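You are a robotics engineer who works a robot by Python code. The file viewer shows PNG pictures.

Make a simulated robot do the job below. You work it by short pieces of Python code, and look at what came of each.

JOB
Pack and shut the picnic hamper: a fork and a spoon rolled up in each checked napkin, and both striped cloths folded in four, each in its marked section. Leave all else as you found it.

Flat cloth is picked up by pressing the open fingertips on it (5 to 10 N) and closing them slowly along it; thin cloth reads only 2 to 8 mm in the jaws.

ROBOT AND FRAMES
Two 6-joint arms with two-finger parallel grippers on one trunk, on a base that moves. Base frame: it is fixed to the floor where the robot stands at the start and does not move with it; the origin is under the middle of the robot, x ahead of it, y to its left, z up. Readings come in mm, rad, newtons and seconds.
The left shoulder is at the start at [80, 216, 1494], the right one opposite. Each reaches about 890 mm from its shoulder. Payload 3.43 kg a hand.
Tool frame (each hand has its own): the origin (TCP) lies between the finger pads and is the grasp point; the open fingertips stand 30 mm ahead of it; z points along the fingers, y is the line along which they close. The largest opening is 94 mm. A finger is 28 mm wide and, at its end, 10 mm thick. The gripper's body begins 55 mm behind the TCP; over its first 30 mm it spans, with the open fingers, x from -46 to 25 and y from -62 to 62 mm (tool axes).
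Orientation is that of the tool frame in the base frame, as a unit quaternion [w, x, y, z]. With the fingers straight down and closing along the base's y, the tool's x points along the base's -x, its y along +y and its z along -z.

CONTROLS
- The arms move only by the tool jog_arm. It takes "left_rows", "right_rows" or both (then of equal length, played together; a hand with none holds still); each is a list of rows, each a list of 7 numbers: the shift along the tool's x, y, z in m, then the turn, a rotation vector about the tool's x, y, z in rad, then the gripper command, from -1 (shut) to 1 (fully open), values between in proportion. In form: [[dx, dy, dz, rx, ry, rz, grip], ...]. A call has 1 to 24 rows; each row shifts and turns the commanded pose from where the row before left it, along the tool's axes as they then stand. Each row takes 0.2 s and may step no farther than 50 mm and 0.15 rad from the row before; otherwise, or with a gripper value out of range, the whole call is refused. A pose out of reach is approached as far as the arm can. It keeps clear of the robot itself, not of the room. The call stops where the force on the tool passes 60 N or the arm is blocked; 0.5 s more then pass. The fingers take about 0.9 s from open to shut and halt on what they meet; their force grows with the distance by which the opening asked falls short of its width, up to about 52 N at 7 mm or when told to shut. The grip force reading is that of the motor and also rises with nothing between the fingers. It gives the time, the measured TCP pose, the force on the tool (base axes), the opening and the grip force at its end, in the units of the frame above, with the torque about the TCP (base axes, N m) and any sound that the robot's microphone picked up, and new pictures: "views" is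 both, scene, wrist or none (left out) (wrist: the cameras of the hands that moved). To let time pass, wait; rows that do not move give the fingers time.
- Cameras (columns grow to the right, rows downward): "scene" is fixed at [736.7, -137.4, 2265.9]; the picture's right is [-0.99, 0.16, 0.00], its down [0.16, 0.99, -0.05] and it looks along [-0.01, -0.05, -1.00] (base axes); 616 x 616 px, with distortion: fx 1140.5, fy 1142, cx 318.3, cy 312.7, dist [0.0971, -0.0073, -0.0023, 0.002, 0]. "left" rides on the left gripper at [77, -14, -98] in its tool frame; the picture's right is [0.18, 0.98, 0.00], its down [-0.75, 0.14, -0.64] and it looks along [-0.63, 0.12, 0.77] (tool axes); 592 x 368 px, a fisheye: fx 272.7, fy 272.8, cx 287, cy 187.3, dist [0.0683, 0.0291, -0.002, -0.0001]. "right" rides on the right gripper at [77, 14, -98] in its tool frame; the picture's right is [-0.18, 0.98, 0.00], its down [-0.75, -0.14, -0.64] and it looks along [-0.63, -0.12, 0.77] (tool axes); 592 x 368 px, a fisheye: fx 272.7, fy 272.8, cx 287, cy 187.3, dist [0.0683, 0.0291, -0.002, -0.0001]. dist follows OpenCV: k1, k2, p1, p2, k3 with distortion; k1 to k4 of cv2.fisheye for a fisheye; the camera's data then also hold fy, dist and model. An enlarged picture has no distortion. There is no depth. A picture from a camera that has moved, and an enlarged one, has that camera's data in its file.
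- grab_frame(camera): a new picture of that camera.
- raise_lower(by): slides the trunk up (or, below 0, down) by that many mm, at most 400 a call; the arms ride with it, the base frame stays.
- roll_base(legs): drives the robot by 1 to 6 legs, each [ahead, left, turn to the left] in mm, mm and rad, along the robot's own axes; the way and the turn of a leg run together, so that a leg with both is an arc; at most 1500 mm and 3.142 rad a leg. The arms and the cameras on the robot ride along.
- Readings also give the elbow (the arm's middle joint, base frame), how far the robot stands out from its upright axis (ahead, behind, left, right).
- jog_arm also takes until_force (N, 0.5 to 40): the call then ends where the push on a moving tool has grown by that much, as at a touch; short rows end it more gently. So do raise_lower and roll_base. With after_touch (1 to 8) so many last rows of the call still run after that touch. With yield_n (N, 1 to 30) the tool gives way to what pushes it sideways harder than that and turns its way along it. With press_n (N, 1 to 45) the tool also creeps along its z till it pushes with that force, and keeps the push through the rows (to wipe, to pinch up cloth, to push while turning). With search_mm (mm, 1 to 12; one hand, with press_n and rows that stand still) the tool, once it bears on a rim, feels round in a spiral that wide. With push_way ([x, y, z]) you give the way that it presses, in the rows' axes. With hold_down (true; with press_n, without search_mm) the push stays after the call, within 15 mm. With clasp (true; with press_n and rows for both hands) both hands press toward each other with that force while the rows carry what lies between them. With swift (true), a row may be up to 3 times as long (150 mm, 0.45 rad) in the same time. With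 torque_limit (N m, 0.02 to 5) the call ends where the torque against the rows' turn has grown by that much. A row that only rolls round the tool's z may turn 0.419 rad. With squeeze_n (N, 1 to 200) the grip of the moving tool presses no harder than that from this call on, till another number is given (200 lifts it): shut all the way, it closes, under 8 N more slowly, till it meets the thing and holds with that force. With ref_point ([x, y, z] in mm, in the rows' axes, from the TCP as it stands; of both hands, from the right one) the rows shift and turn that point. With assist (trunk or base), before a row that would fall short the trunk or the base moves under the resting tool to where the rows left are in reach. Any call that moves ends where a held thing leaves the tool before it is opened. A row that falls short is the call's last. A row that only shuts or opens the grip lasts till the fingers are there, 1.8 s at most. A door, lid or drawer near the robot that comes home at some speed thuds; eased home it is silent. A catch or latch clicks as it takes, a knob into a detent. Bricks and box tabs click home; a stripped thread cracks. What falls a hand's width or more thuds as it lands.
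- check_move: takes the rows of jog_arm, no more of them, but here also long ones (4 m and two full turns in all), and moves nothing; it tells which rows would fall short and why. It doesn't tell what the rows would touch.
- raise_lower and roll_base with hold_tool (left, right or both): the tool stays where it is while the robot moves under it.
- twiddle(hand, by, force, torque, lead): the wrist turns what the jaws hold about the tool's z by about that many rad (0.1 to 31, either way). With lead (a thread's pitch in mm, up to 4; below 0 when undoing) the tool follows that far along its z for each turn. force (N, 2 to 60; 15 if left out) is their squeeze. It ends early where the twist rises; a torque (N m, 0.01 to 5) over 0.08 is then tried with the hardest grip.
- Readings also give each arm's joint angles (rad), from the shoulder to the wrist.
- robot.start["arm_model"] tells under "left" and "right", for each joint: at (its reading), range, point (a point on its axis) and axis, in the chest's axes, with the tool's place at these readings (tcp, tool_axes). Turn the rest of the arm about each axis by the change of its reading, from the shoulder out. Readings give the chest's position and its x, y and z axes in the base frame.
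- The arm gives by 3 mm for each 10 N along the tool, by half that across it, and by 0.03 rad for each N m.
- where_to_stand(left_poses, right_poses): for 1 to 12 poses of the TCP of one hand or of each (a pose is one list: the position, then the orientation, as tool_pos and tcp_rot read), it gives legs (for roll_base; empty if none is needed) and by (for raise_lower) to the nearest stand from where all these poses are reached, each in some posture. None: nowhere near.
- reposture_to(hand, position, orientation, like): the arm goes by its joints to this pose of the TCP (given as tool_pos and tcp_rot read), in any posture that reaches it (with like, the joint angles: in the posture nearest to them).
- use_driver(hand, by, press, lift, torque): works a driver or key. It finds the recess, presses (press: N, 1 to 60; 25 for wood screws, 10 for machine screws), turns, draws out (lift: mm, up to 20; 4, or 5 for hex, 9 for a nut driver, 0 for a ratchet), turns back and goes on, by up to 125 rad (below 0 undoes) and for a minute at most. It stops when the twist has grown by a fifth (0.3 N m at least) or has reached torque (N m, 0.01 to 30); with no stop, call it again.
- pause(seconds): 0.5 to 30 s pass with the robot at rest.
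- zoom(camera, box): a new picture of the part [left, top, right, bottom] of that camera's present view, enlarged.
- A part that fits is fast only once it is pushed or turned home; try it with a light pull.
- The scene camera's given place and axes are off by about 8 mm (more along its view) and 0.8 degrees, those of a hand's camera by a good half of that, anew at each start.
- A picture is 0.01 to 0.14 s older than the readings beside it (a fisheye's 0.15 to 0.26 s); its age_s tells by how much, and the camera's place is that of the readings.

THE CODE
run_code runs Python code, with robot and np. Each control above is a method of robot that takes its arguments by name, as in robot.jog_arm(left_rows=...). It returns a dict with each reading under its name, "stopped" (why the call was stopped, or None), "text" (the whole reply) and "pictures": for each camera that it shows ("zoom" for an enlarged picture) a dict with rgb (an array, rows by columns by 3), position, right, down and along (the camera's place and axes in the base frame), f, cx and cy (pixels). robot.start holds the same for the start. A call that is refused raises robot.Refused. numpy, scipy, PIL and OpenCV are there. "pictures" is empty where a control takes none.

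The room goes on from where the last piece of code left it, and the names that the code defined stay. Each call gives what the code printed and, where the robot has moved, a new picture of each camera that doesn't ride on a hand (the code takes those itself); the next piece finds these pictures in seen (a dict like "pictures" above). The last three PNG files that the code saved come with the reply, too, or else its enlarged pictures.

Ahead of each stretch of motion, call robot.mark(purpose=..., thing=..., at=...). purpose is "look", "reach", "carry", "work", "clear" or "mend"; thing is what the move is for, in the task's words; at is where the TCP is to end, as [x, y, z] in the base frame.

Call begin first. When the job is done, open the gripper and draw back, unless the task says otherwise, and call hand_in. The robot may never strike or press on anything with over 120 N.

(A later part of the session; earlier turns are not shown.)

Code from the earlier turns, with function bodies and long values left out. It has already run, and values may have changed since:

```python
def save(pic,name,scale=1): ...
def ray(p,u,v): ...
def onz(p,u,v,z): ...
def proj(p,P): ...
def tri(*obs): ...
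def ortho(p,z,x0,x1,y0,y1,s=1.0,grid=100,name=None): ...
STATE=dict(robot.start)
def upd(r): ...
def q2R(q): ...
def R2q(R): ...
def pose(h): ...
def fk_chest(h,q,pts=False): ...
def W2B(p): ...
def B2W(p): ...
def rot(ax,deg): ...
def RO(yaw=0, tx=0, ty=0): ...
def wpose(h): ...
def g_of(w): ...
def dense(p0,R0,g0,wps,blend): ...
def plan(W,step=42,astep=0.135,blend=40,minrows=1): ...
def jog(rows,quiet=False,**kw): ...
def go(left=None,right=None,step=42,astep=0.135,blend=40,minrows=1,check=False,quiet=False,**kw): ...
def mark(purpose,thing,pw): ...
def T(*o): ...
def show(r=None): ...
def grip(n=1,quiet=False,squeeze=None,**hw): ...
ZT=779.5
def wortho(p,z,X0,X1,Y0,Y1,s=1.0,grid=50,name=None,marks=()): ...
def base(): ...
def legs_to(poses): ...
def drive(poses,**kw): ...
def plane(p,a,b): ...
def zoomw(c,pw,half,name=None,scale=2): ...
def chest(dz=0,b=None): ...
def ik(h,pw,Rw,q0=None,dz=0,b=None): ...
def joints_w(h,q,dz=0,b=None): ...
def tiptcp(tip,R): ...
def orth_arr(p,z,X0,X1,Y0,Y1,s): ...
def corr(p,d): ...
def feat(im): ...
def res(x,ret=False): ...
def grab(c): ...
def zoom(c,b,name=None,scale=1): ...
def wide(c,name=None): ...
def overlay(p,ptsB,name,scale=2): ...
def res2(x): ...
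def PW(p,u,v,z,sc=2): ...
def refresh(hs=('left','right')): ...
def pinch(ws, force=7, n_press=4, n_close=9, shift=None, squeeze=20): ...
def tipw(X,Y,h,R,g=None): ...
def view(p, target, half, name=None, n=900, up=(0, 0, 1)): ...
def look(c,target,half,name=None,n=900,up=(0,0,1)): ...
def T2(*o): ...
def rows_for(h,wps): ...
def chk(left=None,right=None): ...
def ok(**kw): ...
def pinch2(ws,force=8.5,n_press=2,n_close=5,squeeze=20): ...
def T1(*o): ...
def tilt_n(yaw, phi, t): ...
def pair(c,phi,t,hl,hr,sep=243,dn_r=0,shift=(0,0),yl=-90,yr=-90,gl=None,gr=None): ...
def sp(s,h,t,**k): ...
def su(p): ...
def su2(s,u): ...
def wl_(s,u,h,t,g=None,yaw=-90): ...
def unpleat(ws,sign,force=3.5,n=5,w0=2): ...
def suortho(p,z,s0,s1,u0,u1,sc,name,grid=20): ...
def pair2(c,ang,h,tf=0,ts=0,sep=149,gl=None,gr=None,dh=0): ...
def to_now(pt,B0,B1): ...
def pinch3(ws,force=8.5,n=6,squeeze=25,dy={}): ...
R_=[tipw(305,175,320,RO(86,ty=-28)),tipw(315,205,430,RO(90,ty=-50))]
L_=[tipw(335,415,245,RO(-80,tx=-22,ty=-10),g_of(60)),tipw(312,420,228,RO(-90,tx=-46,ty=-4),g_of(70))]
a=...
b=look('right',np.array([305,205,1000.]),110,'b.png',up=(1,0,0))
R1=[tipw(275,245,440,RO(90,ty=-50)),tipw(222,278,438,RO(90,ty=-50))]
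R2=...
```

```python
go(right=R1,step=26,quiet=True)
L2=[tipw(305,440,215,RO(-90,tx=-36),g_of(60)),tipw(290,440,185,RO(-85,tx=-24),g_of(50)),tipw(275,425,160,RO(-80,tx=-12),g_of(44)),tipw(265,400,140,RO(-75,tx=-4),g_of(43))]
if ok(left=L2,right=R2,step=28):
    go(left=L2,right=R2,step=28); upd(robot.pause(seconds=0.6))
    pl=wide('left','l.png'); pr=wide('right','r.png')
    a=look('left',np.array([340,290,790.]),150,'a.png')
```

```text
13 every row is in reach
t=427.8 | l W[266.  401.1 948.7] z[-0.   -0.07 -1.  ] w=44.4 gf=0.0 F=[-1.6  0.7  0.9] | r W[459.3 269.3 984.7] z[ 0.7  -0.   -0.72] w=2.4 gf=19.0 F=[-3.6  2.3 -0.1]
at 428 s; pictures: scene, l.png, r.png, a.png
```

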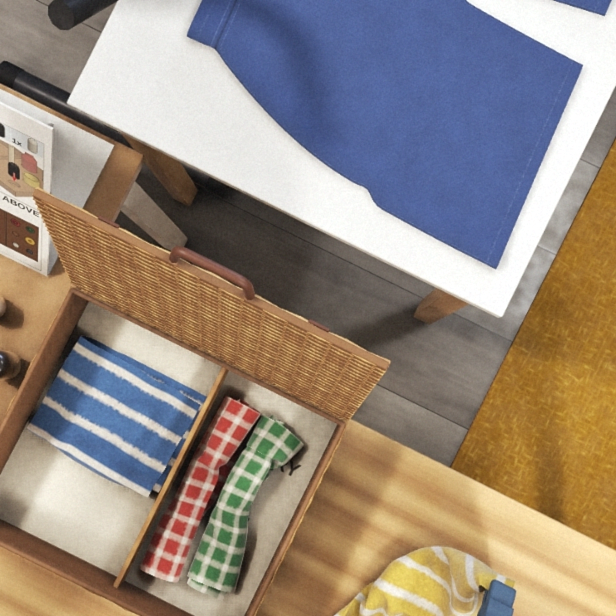

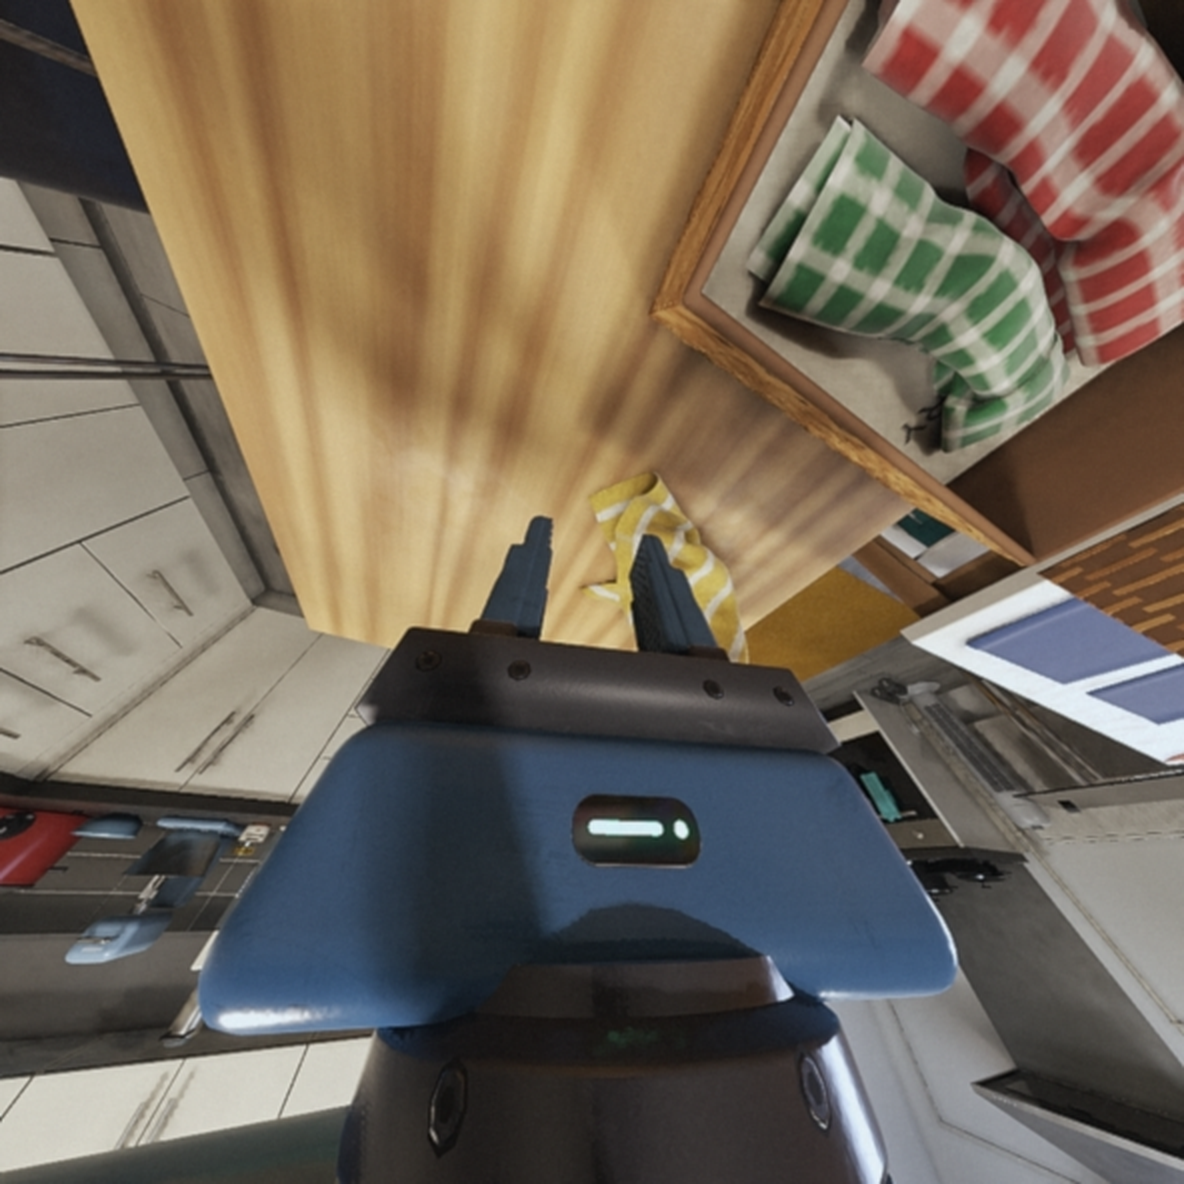

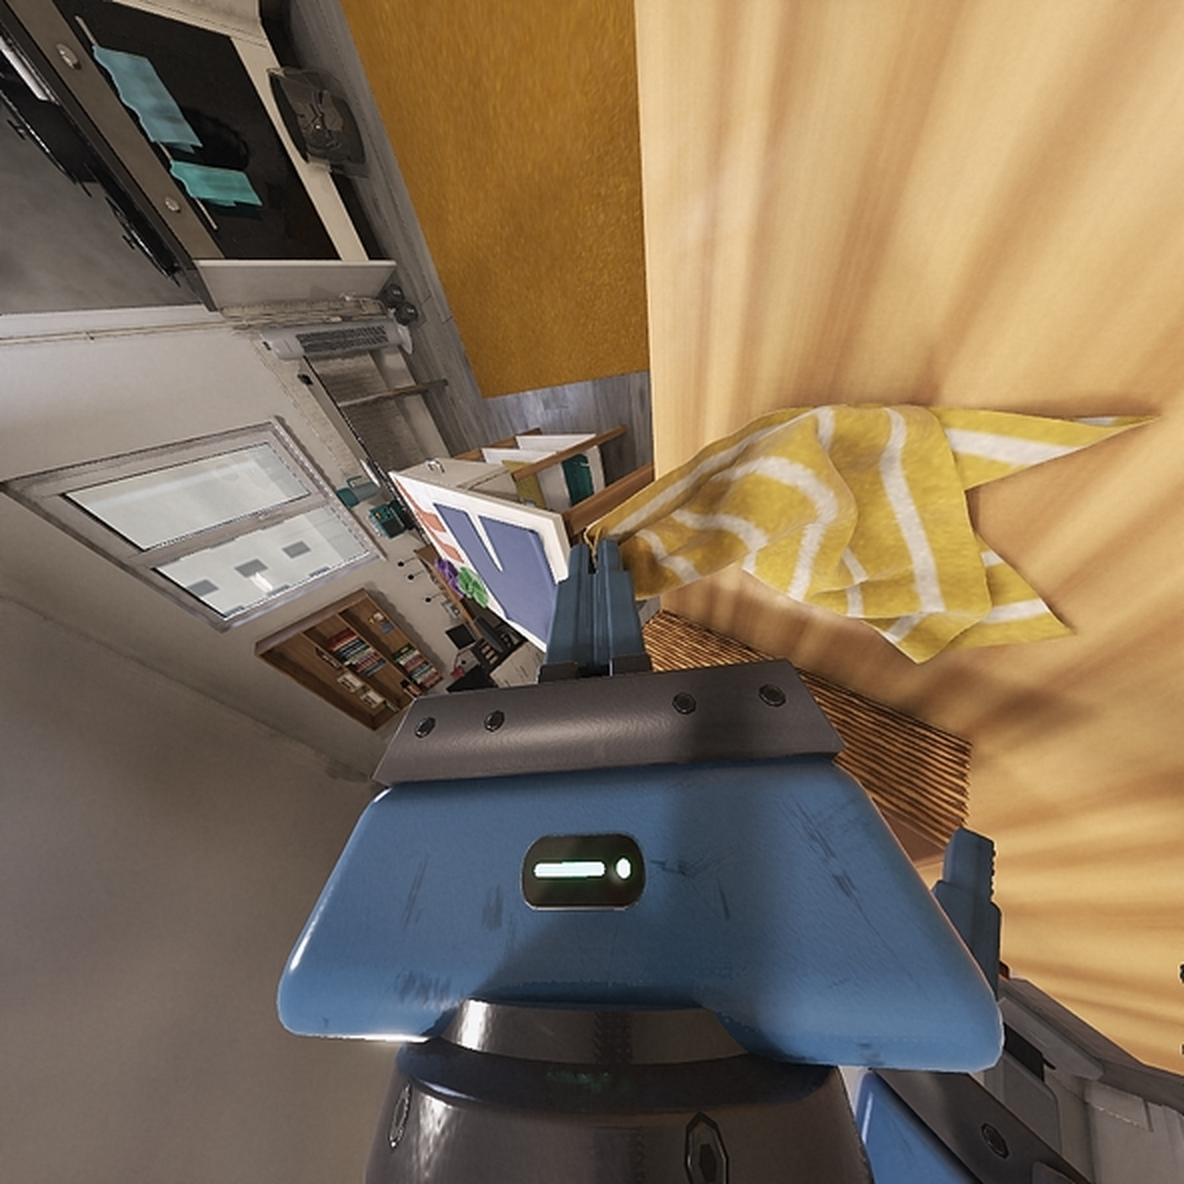

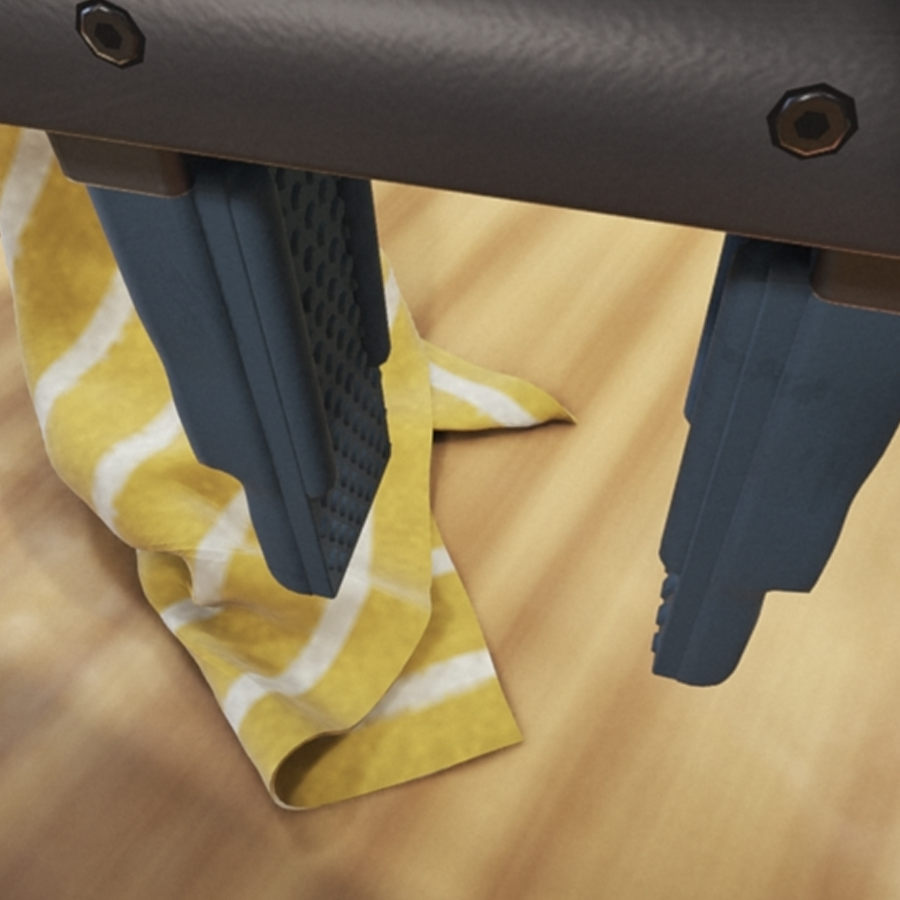

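```python
b=look('right',np.array([340,290,785.]),130,'b.png',up=(1,0,0))
wortho(pr,ZT+2,220,500,170,450,3.2,10,'c.png')
print(T2((pl,588,496),(pr,1076,633)), T2((pl,582,588),(pr,1162,417)))
```

```text
(array([273.3, 363.7, 778.3]), [0.0, 0.0]) (array([315.6, 249.2, 781.7]), [2.9, 2.9])
at 428 s; pictures: b.png, c.png
```

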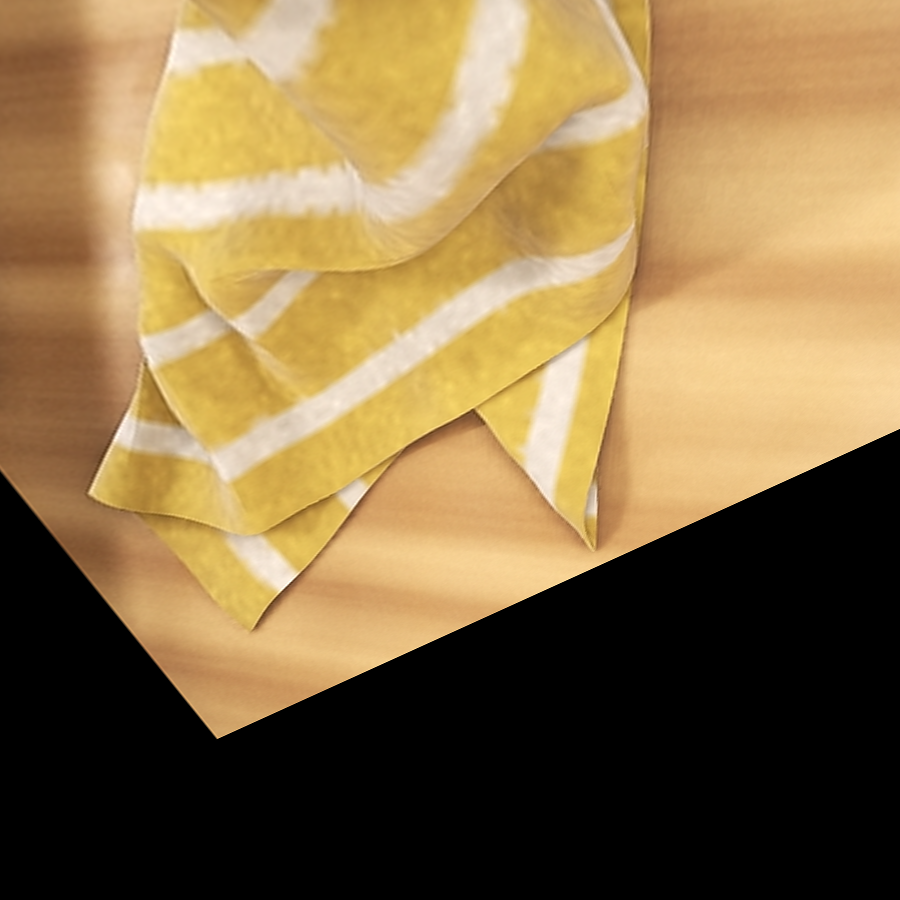

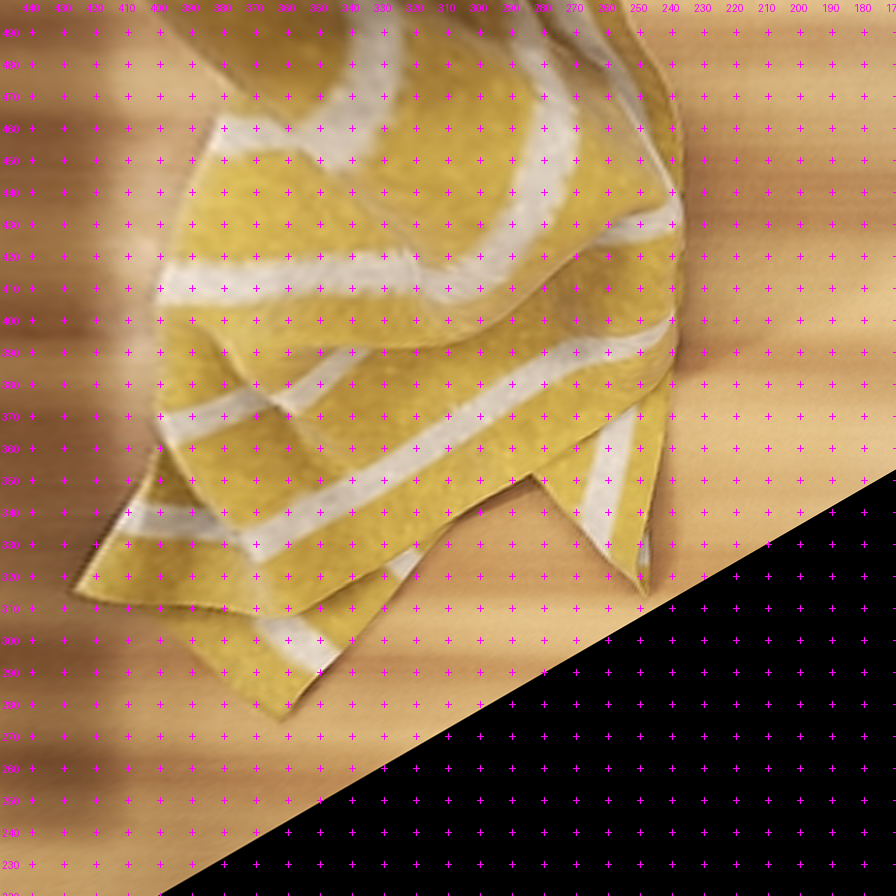

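```python
Rc=np.array([273.8,363.3]); d=np.array([np.cos(np.radians(49)),np.sin(np.radians(49))]); ue=np.array([d[1],-d[0]])
e0=Rc+12*ue
mark('reach','yellow striped cloth, flat corner',np.append(e0+26*d,812))
go(left=[tipw(*(e0+12*d),132,tilt_n(-41,49,4),g_of(22))],quiet=True)
upd(robot.raise_lower(by=-105,hold_tool='right')); upd(robot.pause(seconds=0.5)); show(); print(STATE['chest position'])
a=look('left',np.array([300,372,785.]),65,'a.png')
wortho(a,ZT+2,250,350,320,430,6,10,'c.png')
b=look('right',np.array([300,372,785.]),65,'b.png')
```

```text
t=432.7 | l W[289.4 362.8 836.8] z[ 0.05  0.05 -1.  ] w=21.3 gf=0.0 F=[ 0.2 -1.1 -0.1] | r W[459.5 269.3 985.4] z[ 0.7  -0.   -0.72] w=2.4 gf=19.0 F=[-3.3  2.3 -1.4] 
[1105.8, 633.1, 1400.1]
at 433 s; pictures: scene, a.png, c.png, b.png
```

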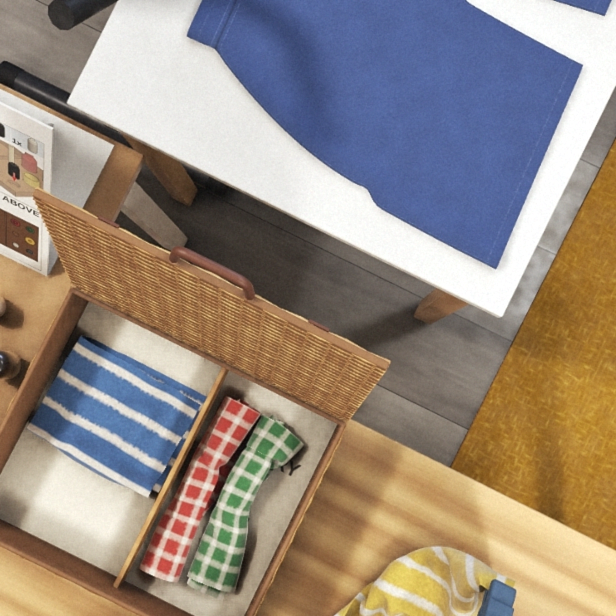

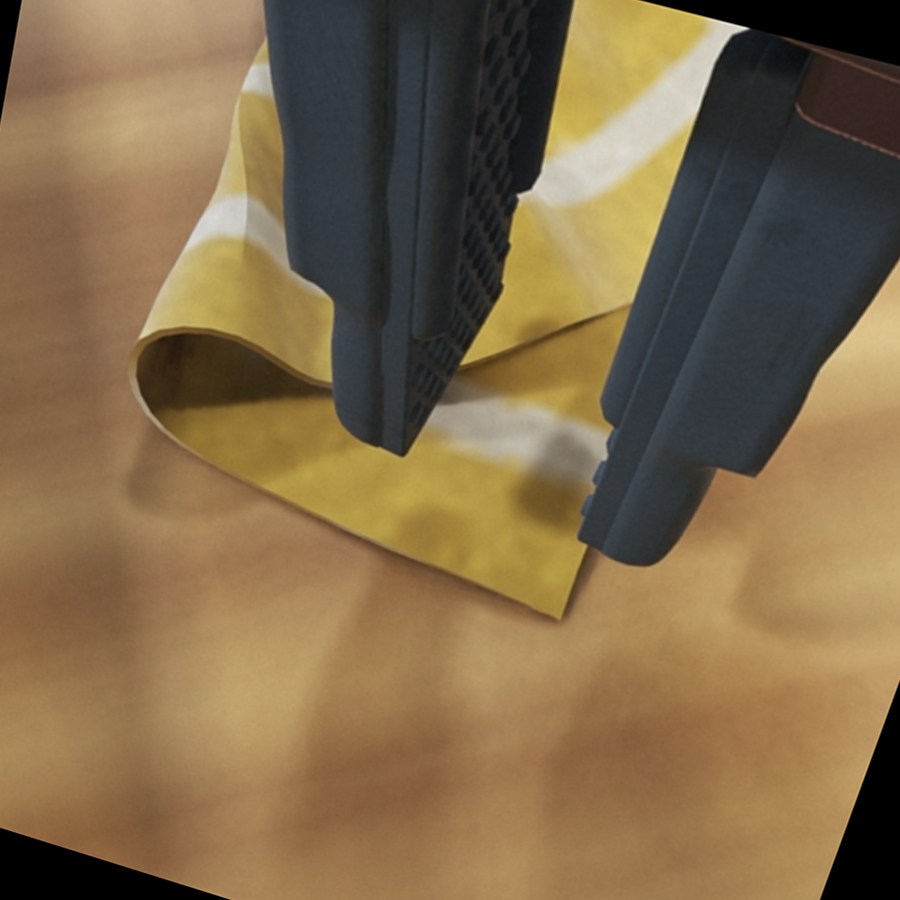

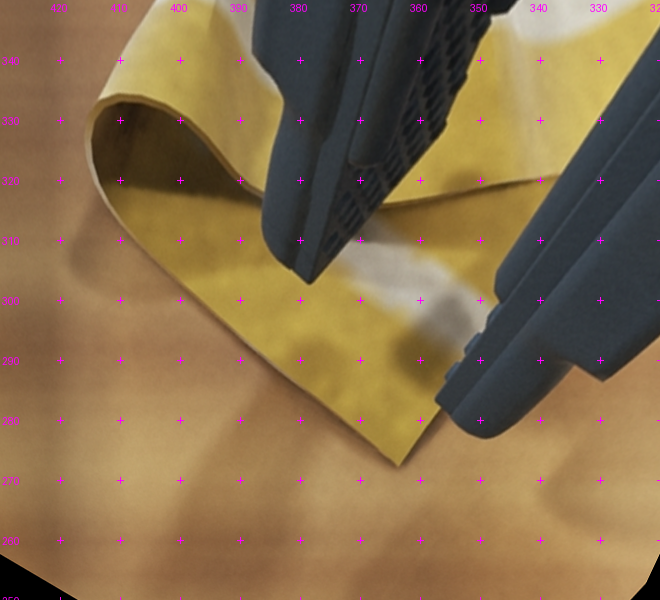

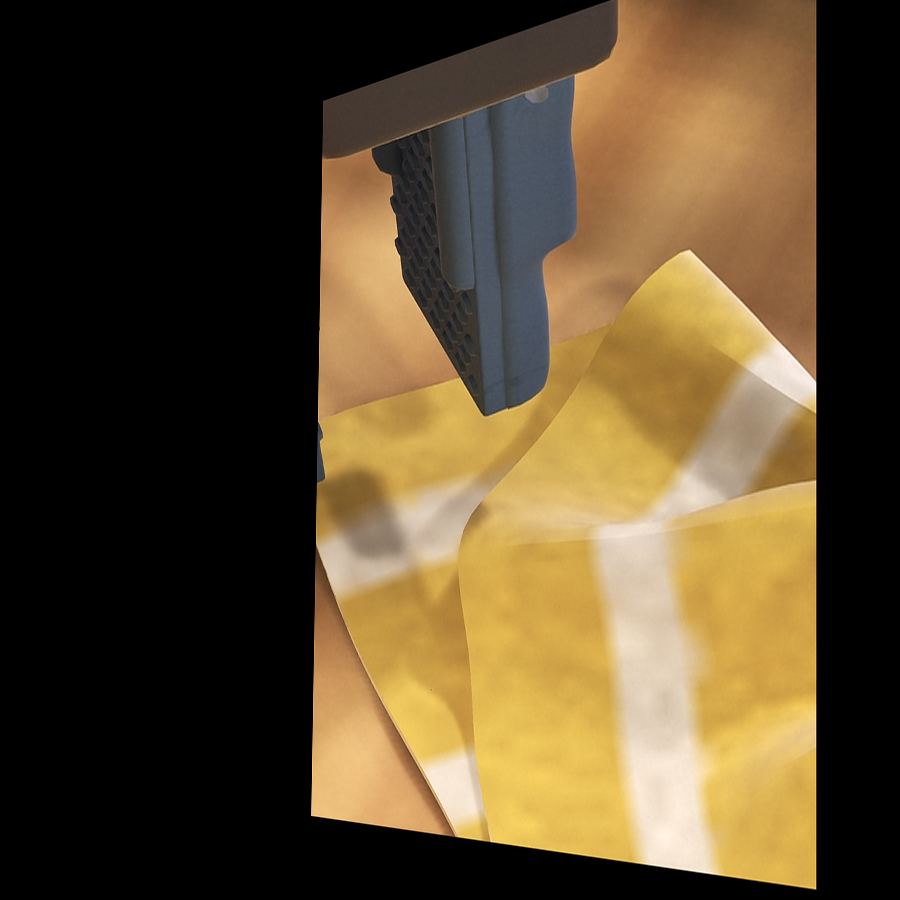

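```python
Rc=np.array([272.8,363.3]); d=np.array([np.cos(np.radians(51)),np.sin(np.radians(51))]); ue=np.array([d[1],-d[0]]); e0=Rc+11*ue
go(left=[tipw(*(e0+16.5*d),12,tilt_n(-39,51,3),g_of(18)),tipw(*(e0+16.5*d),1.6,tilt_n(-39,51,3),g_of(18))],step=6,blend=2)
go(left=[tipw(*(e0+27.5*d),2.2,tilt_n(-39,51,3),g_of(40))],step=2.8)
upd(robot.pause(seconds=0.5)); show()
a=look('left',np.array([303,378,785.]),55,'a.png'); b=look('right',np.array([310,378,785.]),55,'b.png')
```

```text
t=434.0 | l W[290.3 367.7 812.2] z[ 0.03  0.04 -1.  ] w=18.5 gf=0.1 F=[-0.5  1.2  2.3] | r W[459.3 269.4 985.4] z[ 0.7  -0.   -0.72] w=2.4 gf=18.4 F=[-3.3  2.3 -1.4] 
t=435.4 | l W[297.3 376.  812.6] z[ 0.04  0.03 -1.  ] w=39.9 gf=1.0 F=[-2.8  0.3  3.4] | r W[458.9 269.2 985.4] z[ 0.7  -0.   -0.72] w=2.4 gf=18.6 F=[-3.3  2.3 -1.4] 
t=435.9 | l W[297.3 376.2 812.6] z[ 0.04  0.03 -1.  ] w=39.9 gf=0.2 F=[-2.9  0.3  3.4] | r W[459.  269.2 985.5] z[ 0.7  -0.   -0.72] w=2.4 gf=18.5 F=[-3.3  2.3 -1.4]
at 436 s; pictures: scene, a.png, b.png
```

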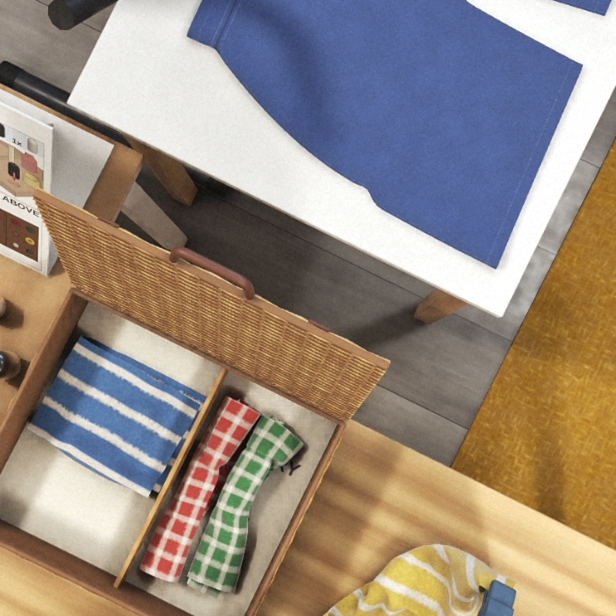

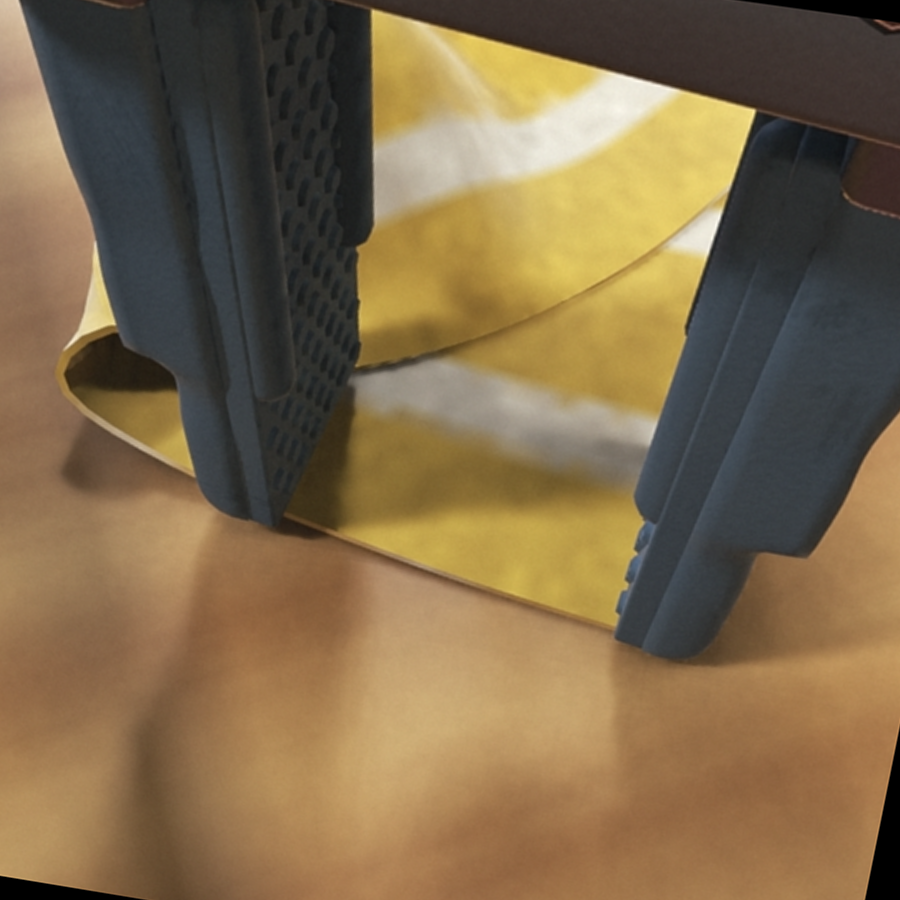

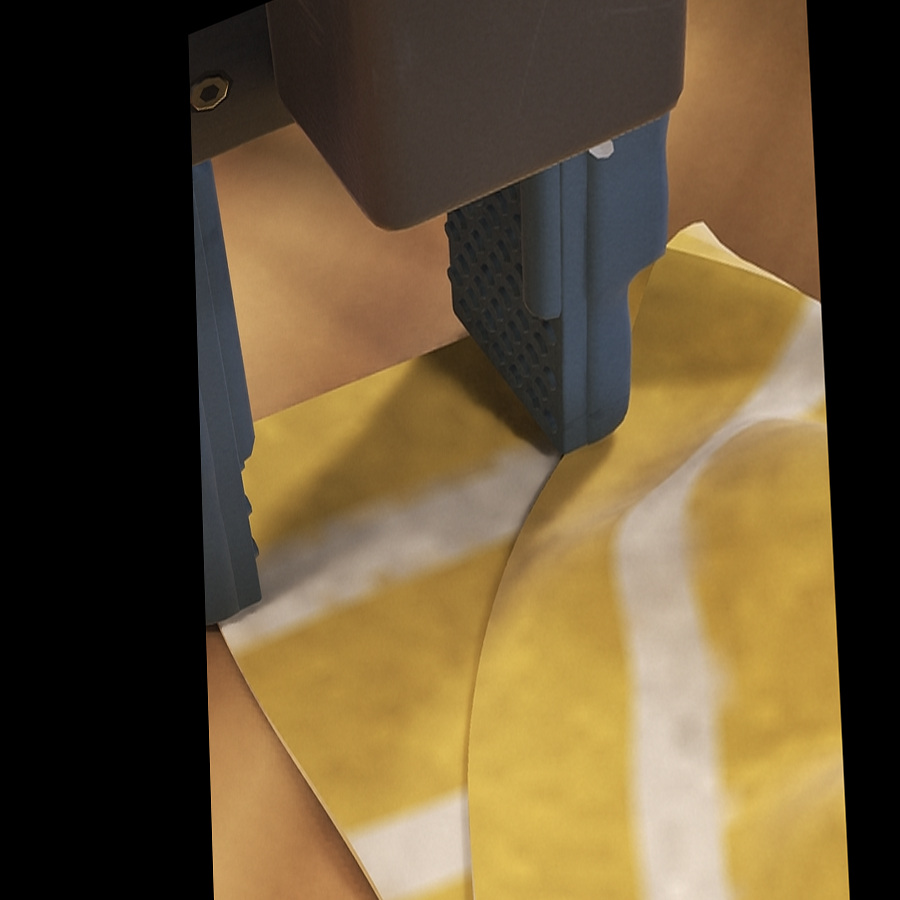

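```python
mark('work','yellow striped cloth, flat corner',np.append(e0+27.5*d,811))
go(left=[tipw(*(e0+27.5*d),1.4,tilt_n(-39,51,1.2),g_of(40))],step=3,quiet=True)
pinch({'left':40},force=9,n_press=2,n_close=5)
a=look('left',np.array([300,378,788.]),50,'a.png'); b=look('right',np.array([305,374,788.]),55,'b.png')
```

```text
t=444.8 | l W[299.9 377.4 811.7] z[ 0.02  0.02 -1.  ] w=2.4 gf=22.4 F=[-1.3  0.6  7.9] | r W[458.1 269.5 985.4] z[ 0.7  -0.   -0.72] w=2.4 gf=18.8 F=[-3.6  1.4 -0.5] 
   {'left_mean force': [-0.16, 0.24, 8.77], 'right_mean force': [3.92, 1.96, -0.85]}
at 445 s; pictures: scene, a.png, b.png
```

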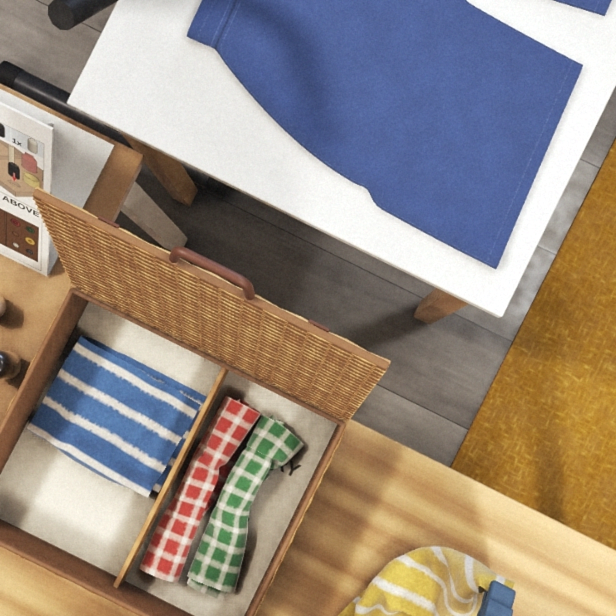

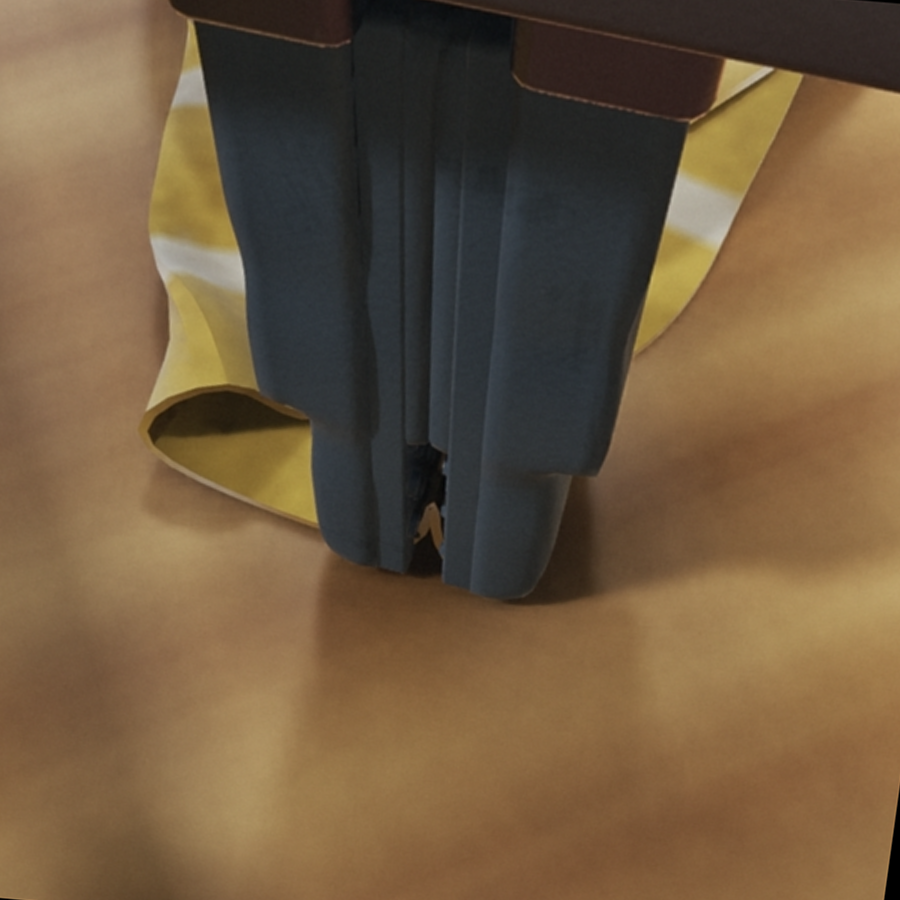

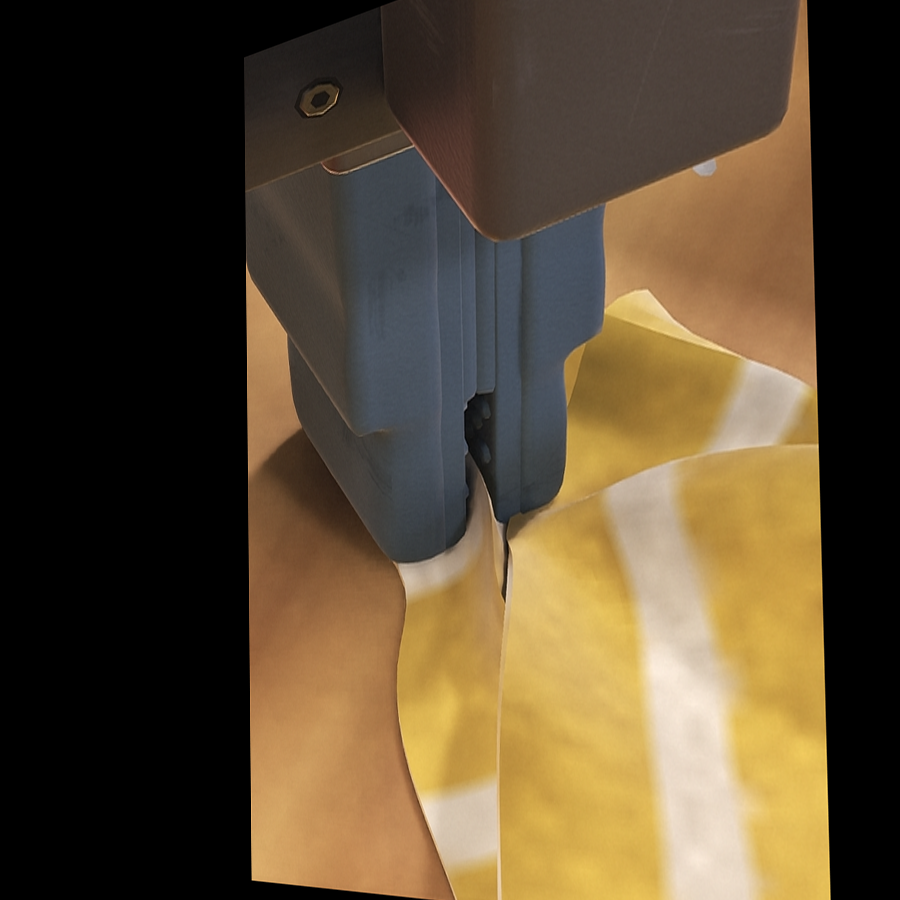

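```python
mark('work','yellow striped cloth, spread it between two corners',np.array([420,430,850.]))
L1=[tipw(288,392,70,RO(-52)),tipw(240,420,190,RO(-78,ty=-22)),tipw(195,432,250,RO(-90,ty=-35))]
R1=[tipw(425,195,222,RO(90,ty=-42)),tipw(295,102,250,RO(90,ty=-38)),tipw(195,84,250,RO(90,ty=-35))]
if ok(left=L1,right=R1,step=30):
    go(left=L1,right=R1,step=30); upd(robot.pause(seconds=0.8)); show()
    pl=wide('left','l.png'); pr=wide('right','r.png')
```

```text
13 every row is in reach
t=448.5 | l W[ 176.4  432.  1049.2] z[ 0.57  0.   -0.82] w=2.4 gf=22.6 F=[0.5 1.9 1. ] | r W[ 180.5   82.9 1055.4] z[ 0.57  0.   -0.82] w=2.4 gf=19.5 F=[-2.8  1.5  0.3] 
t=449.4 | l W[ 176.5  432.  1049.2] z[ 0.57  0.   -0.82] w=2.4 gf=22.9 F=[0.6 2.5 1.3] | r W[ 180.3   82.9 1055.4] z[ 0.57  0.   -0.82] w=2.4 gf=18.7 F=[-2.8  1.5  0.2]
at 450 s; pictures: scene, l.png, r.png
```

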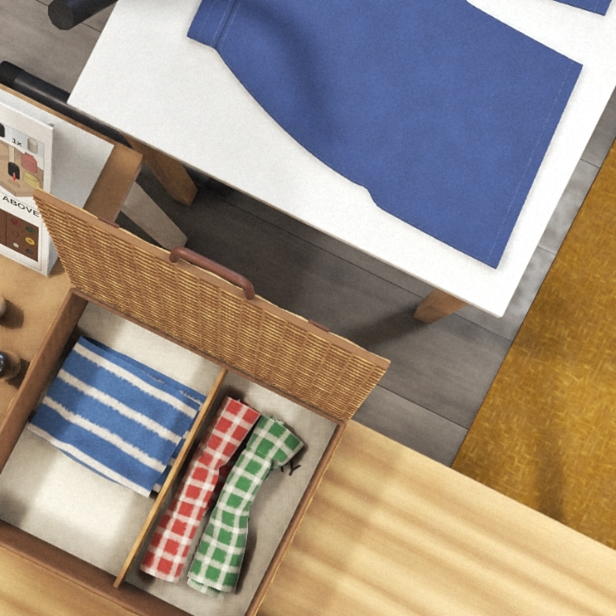

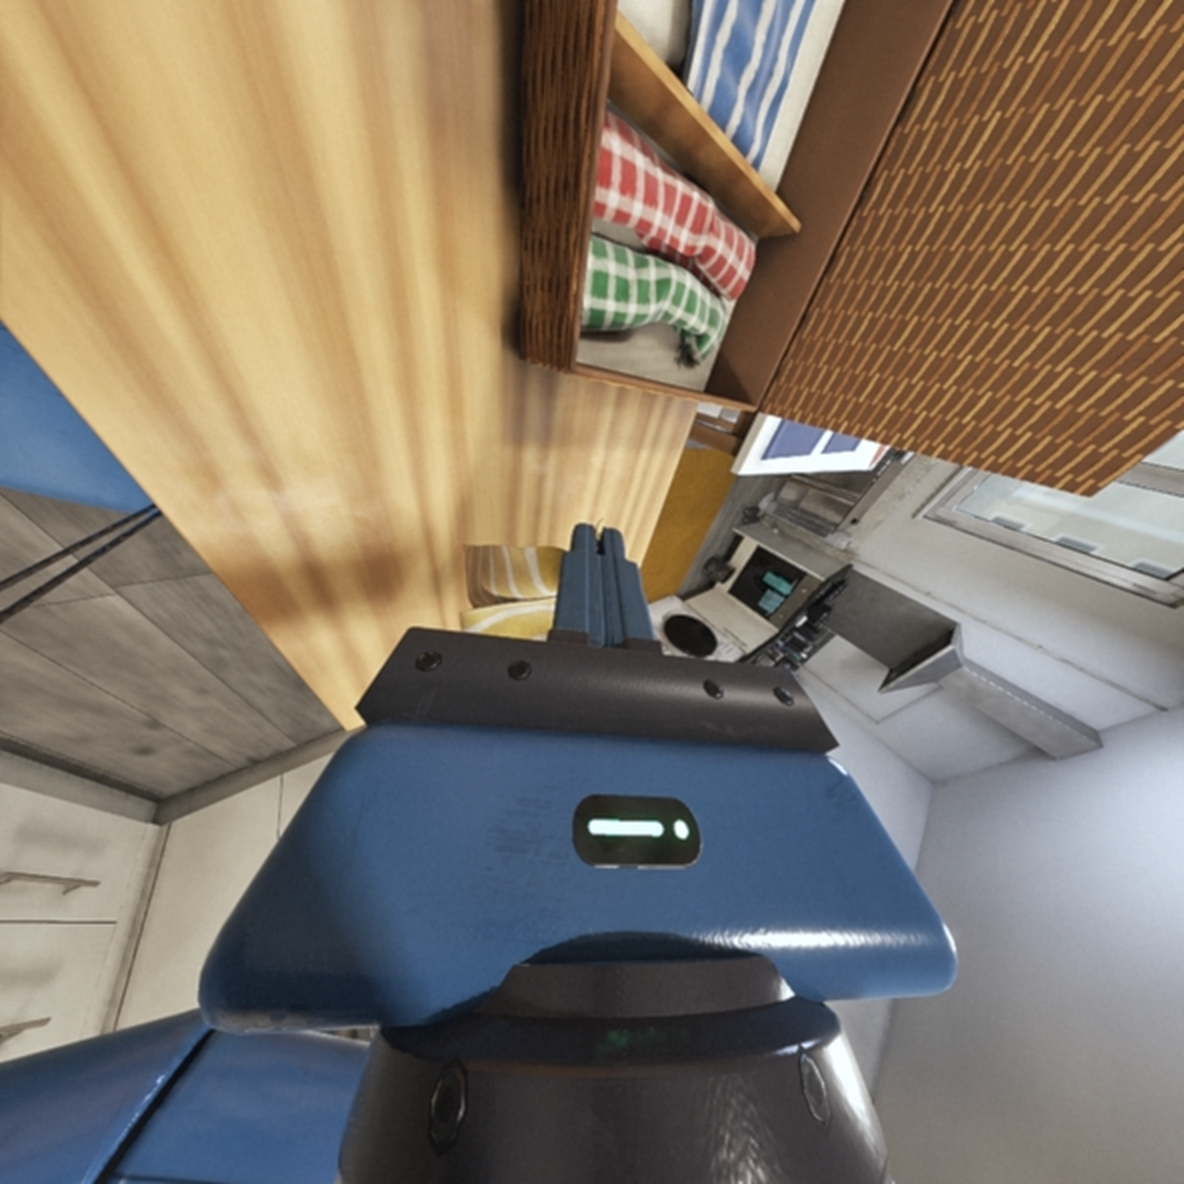

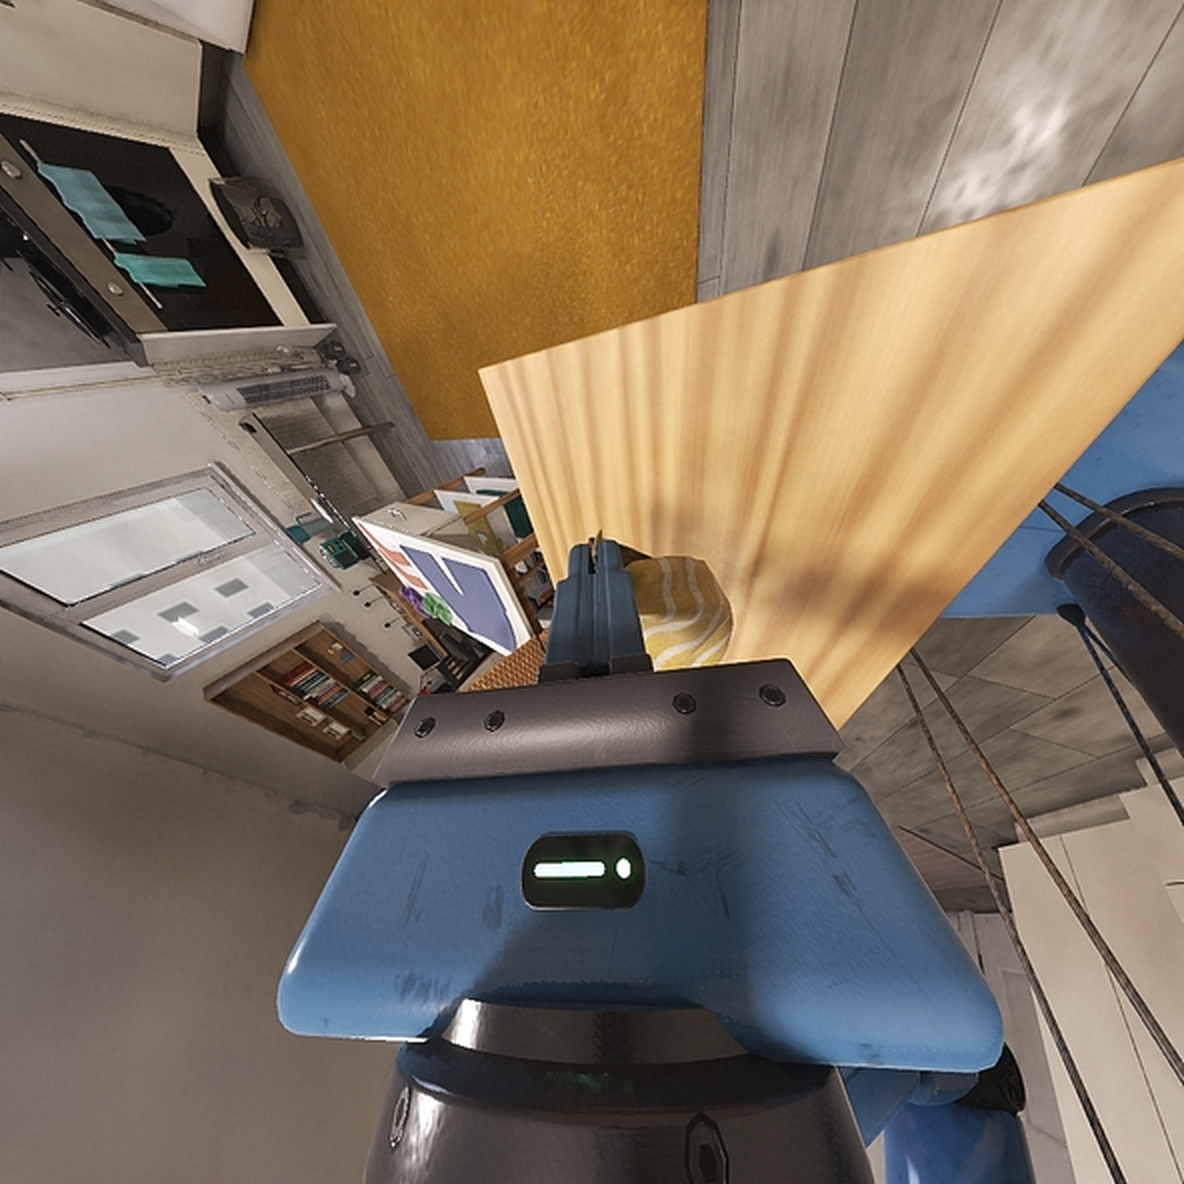

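```python
a=look('left',np.array([195,260,850.]),120,'a.png'); b=look('right',np.array([195,240,850.]),120,'b.png')
```

```text
at 450 s; pictures: a.png, b.png
```

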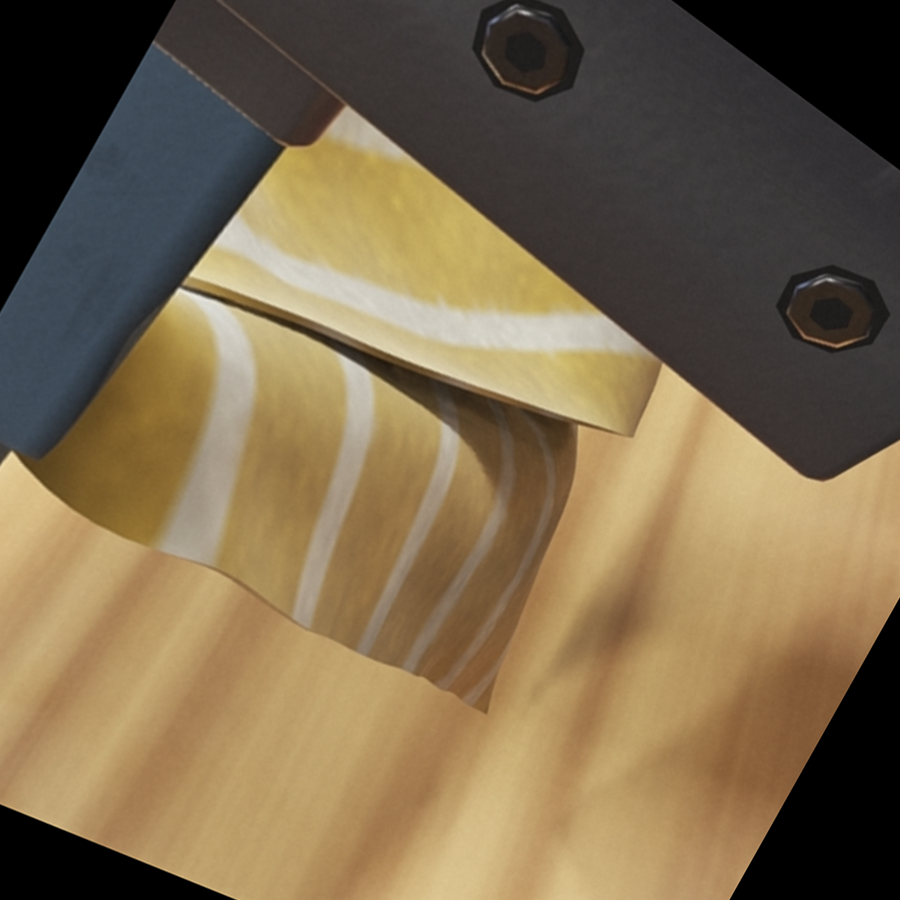

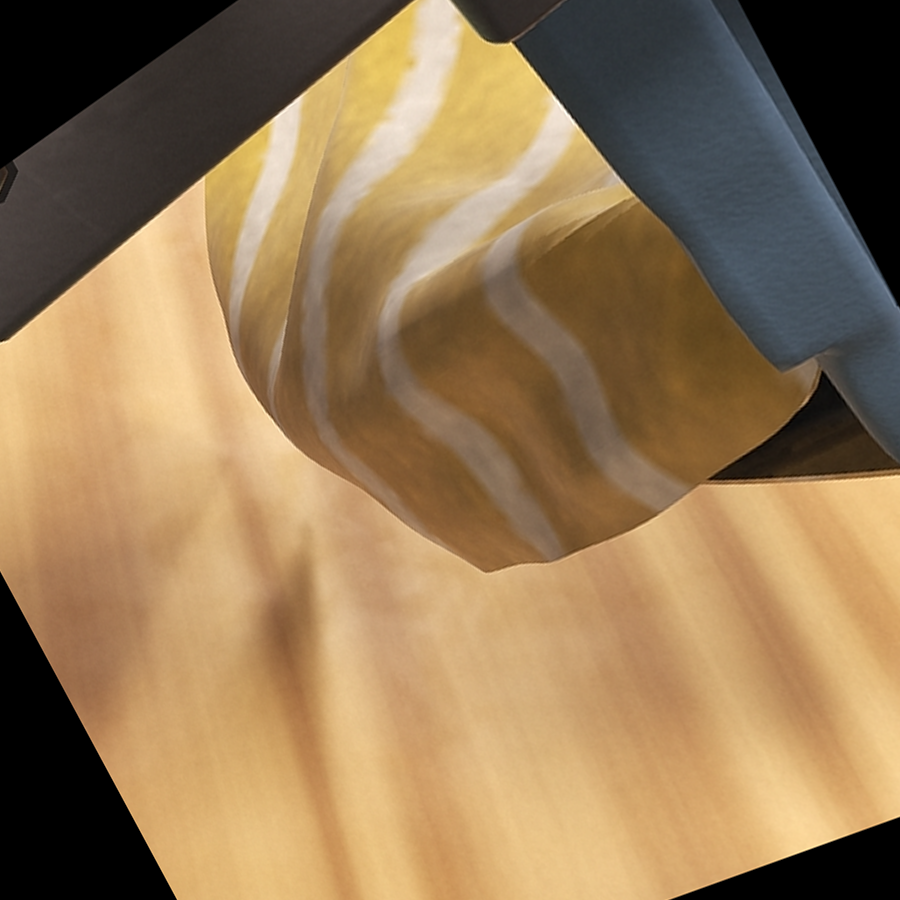

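```python
L2=[tipw(228,433,218,RO(-90,ty=-35)),tipw(305,432,168,RO(-90,ty=-34)),tipw(385,430,95,RO(-90,ty=-32)),tipw(432,428,48,RO(-90,ty=-30))]
R2=[tipw(228,76,218,RO(90,ty=-35)),tipw(305,74,168,RO(90,ty=-34)),tipw(385,72,95,RO(90,ty=-33)),tipw(432,70,48,RO(90,ty=-32))]
if ok(left=L2,right=R2,step=28):
    go(left=L2,right=R2,step=28); upd(robot.pause(seconds=0.6)); show()
    pl=wide('left','l.png'); pr=wide('right','r.png')
    wortho(pl,ZT+3,150,460,60,460,2.5,50,'a.png')
```

```text
12 every row is in reach
t=452.9 | l W[417.7 428.  854.5] z[ 0.5   0.   -0.87] w=2.4 gf=22.6 F=[0.  1.  0.4] | r W[415.9  70.4 853.2] z[ 0.53 -0.   -0.85] w=2.4 gf=19.0 F=[-3.7  1.7  0.8] 
t=453.5 | l W[417.8 427.9 854.2] z[ 0.5   0.   -0.87] w=2.4 gf=22.3 F=[-2.2  0.8  1.4] | r W[415.9  70.3 852.9] z[ 0.53 -0.   -0.85] w=2.4 gf=18.9 F=[-3.6  1.9  0.1]
at 454 s; pictures: scene, l.png, r.png, a.png
```

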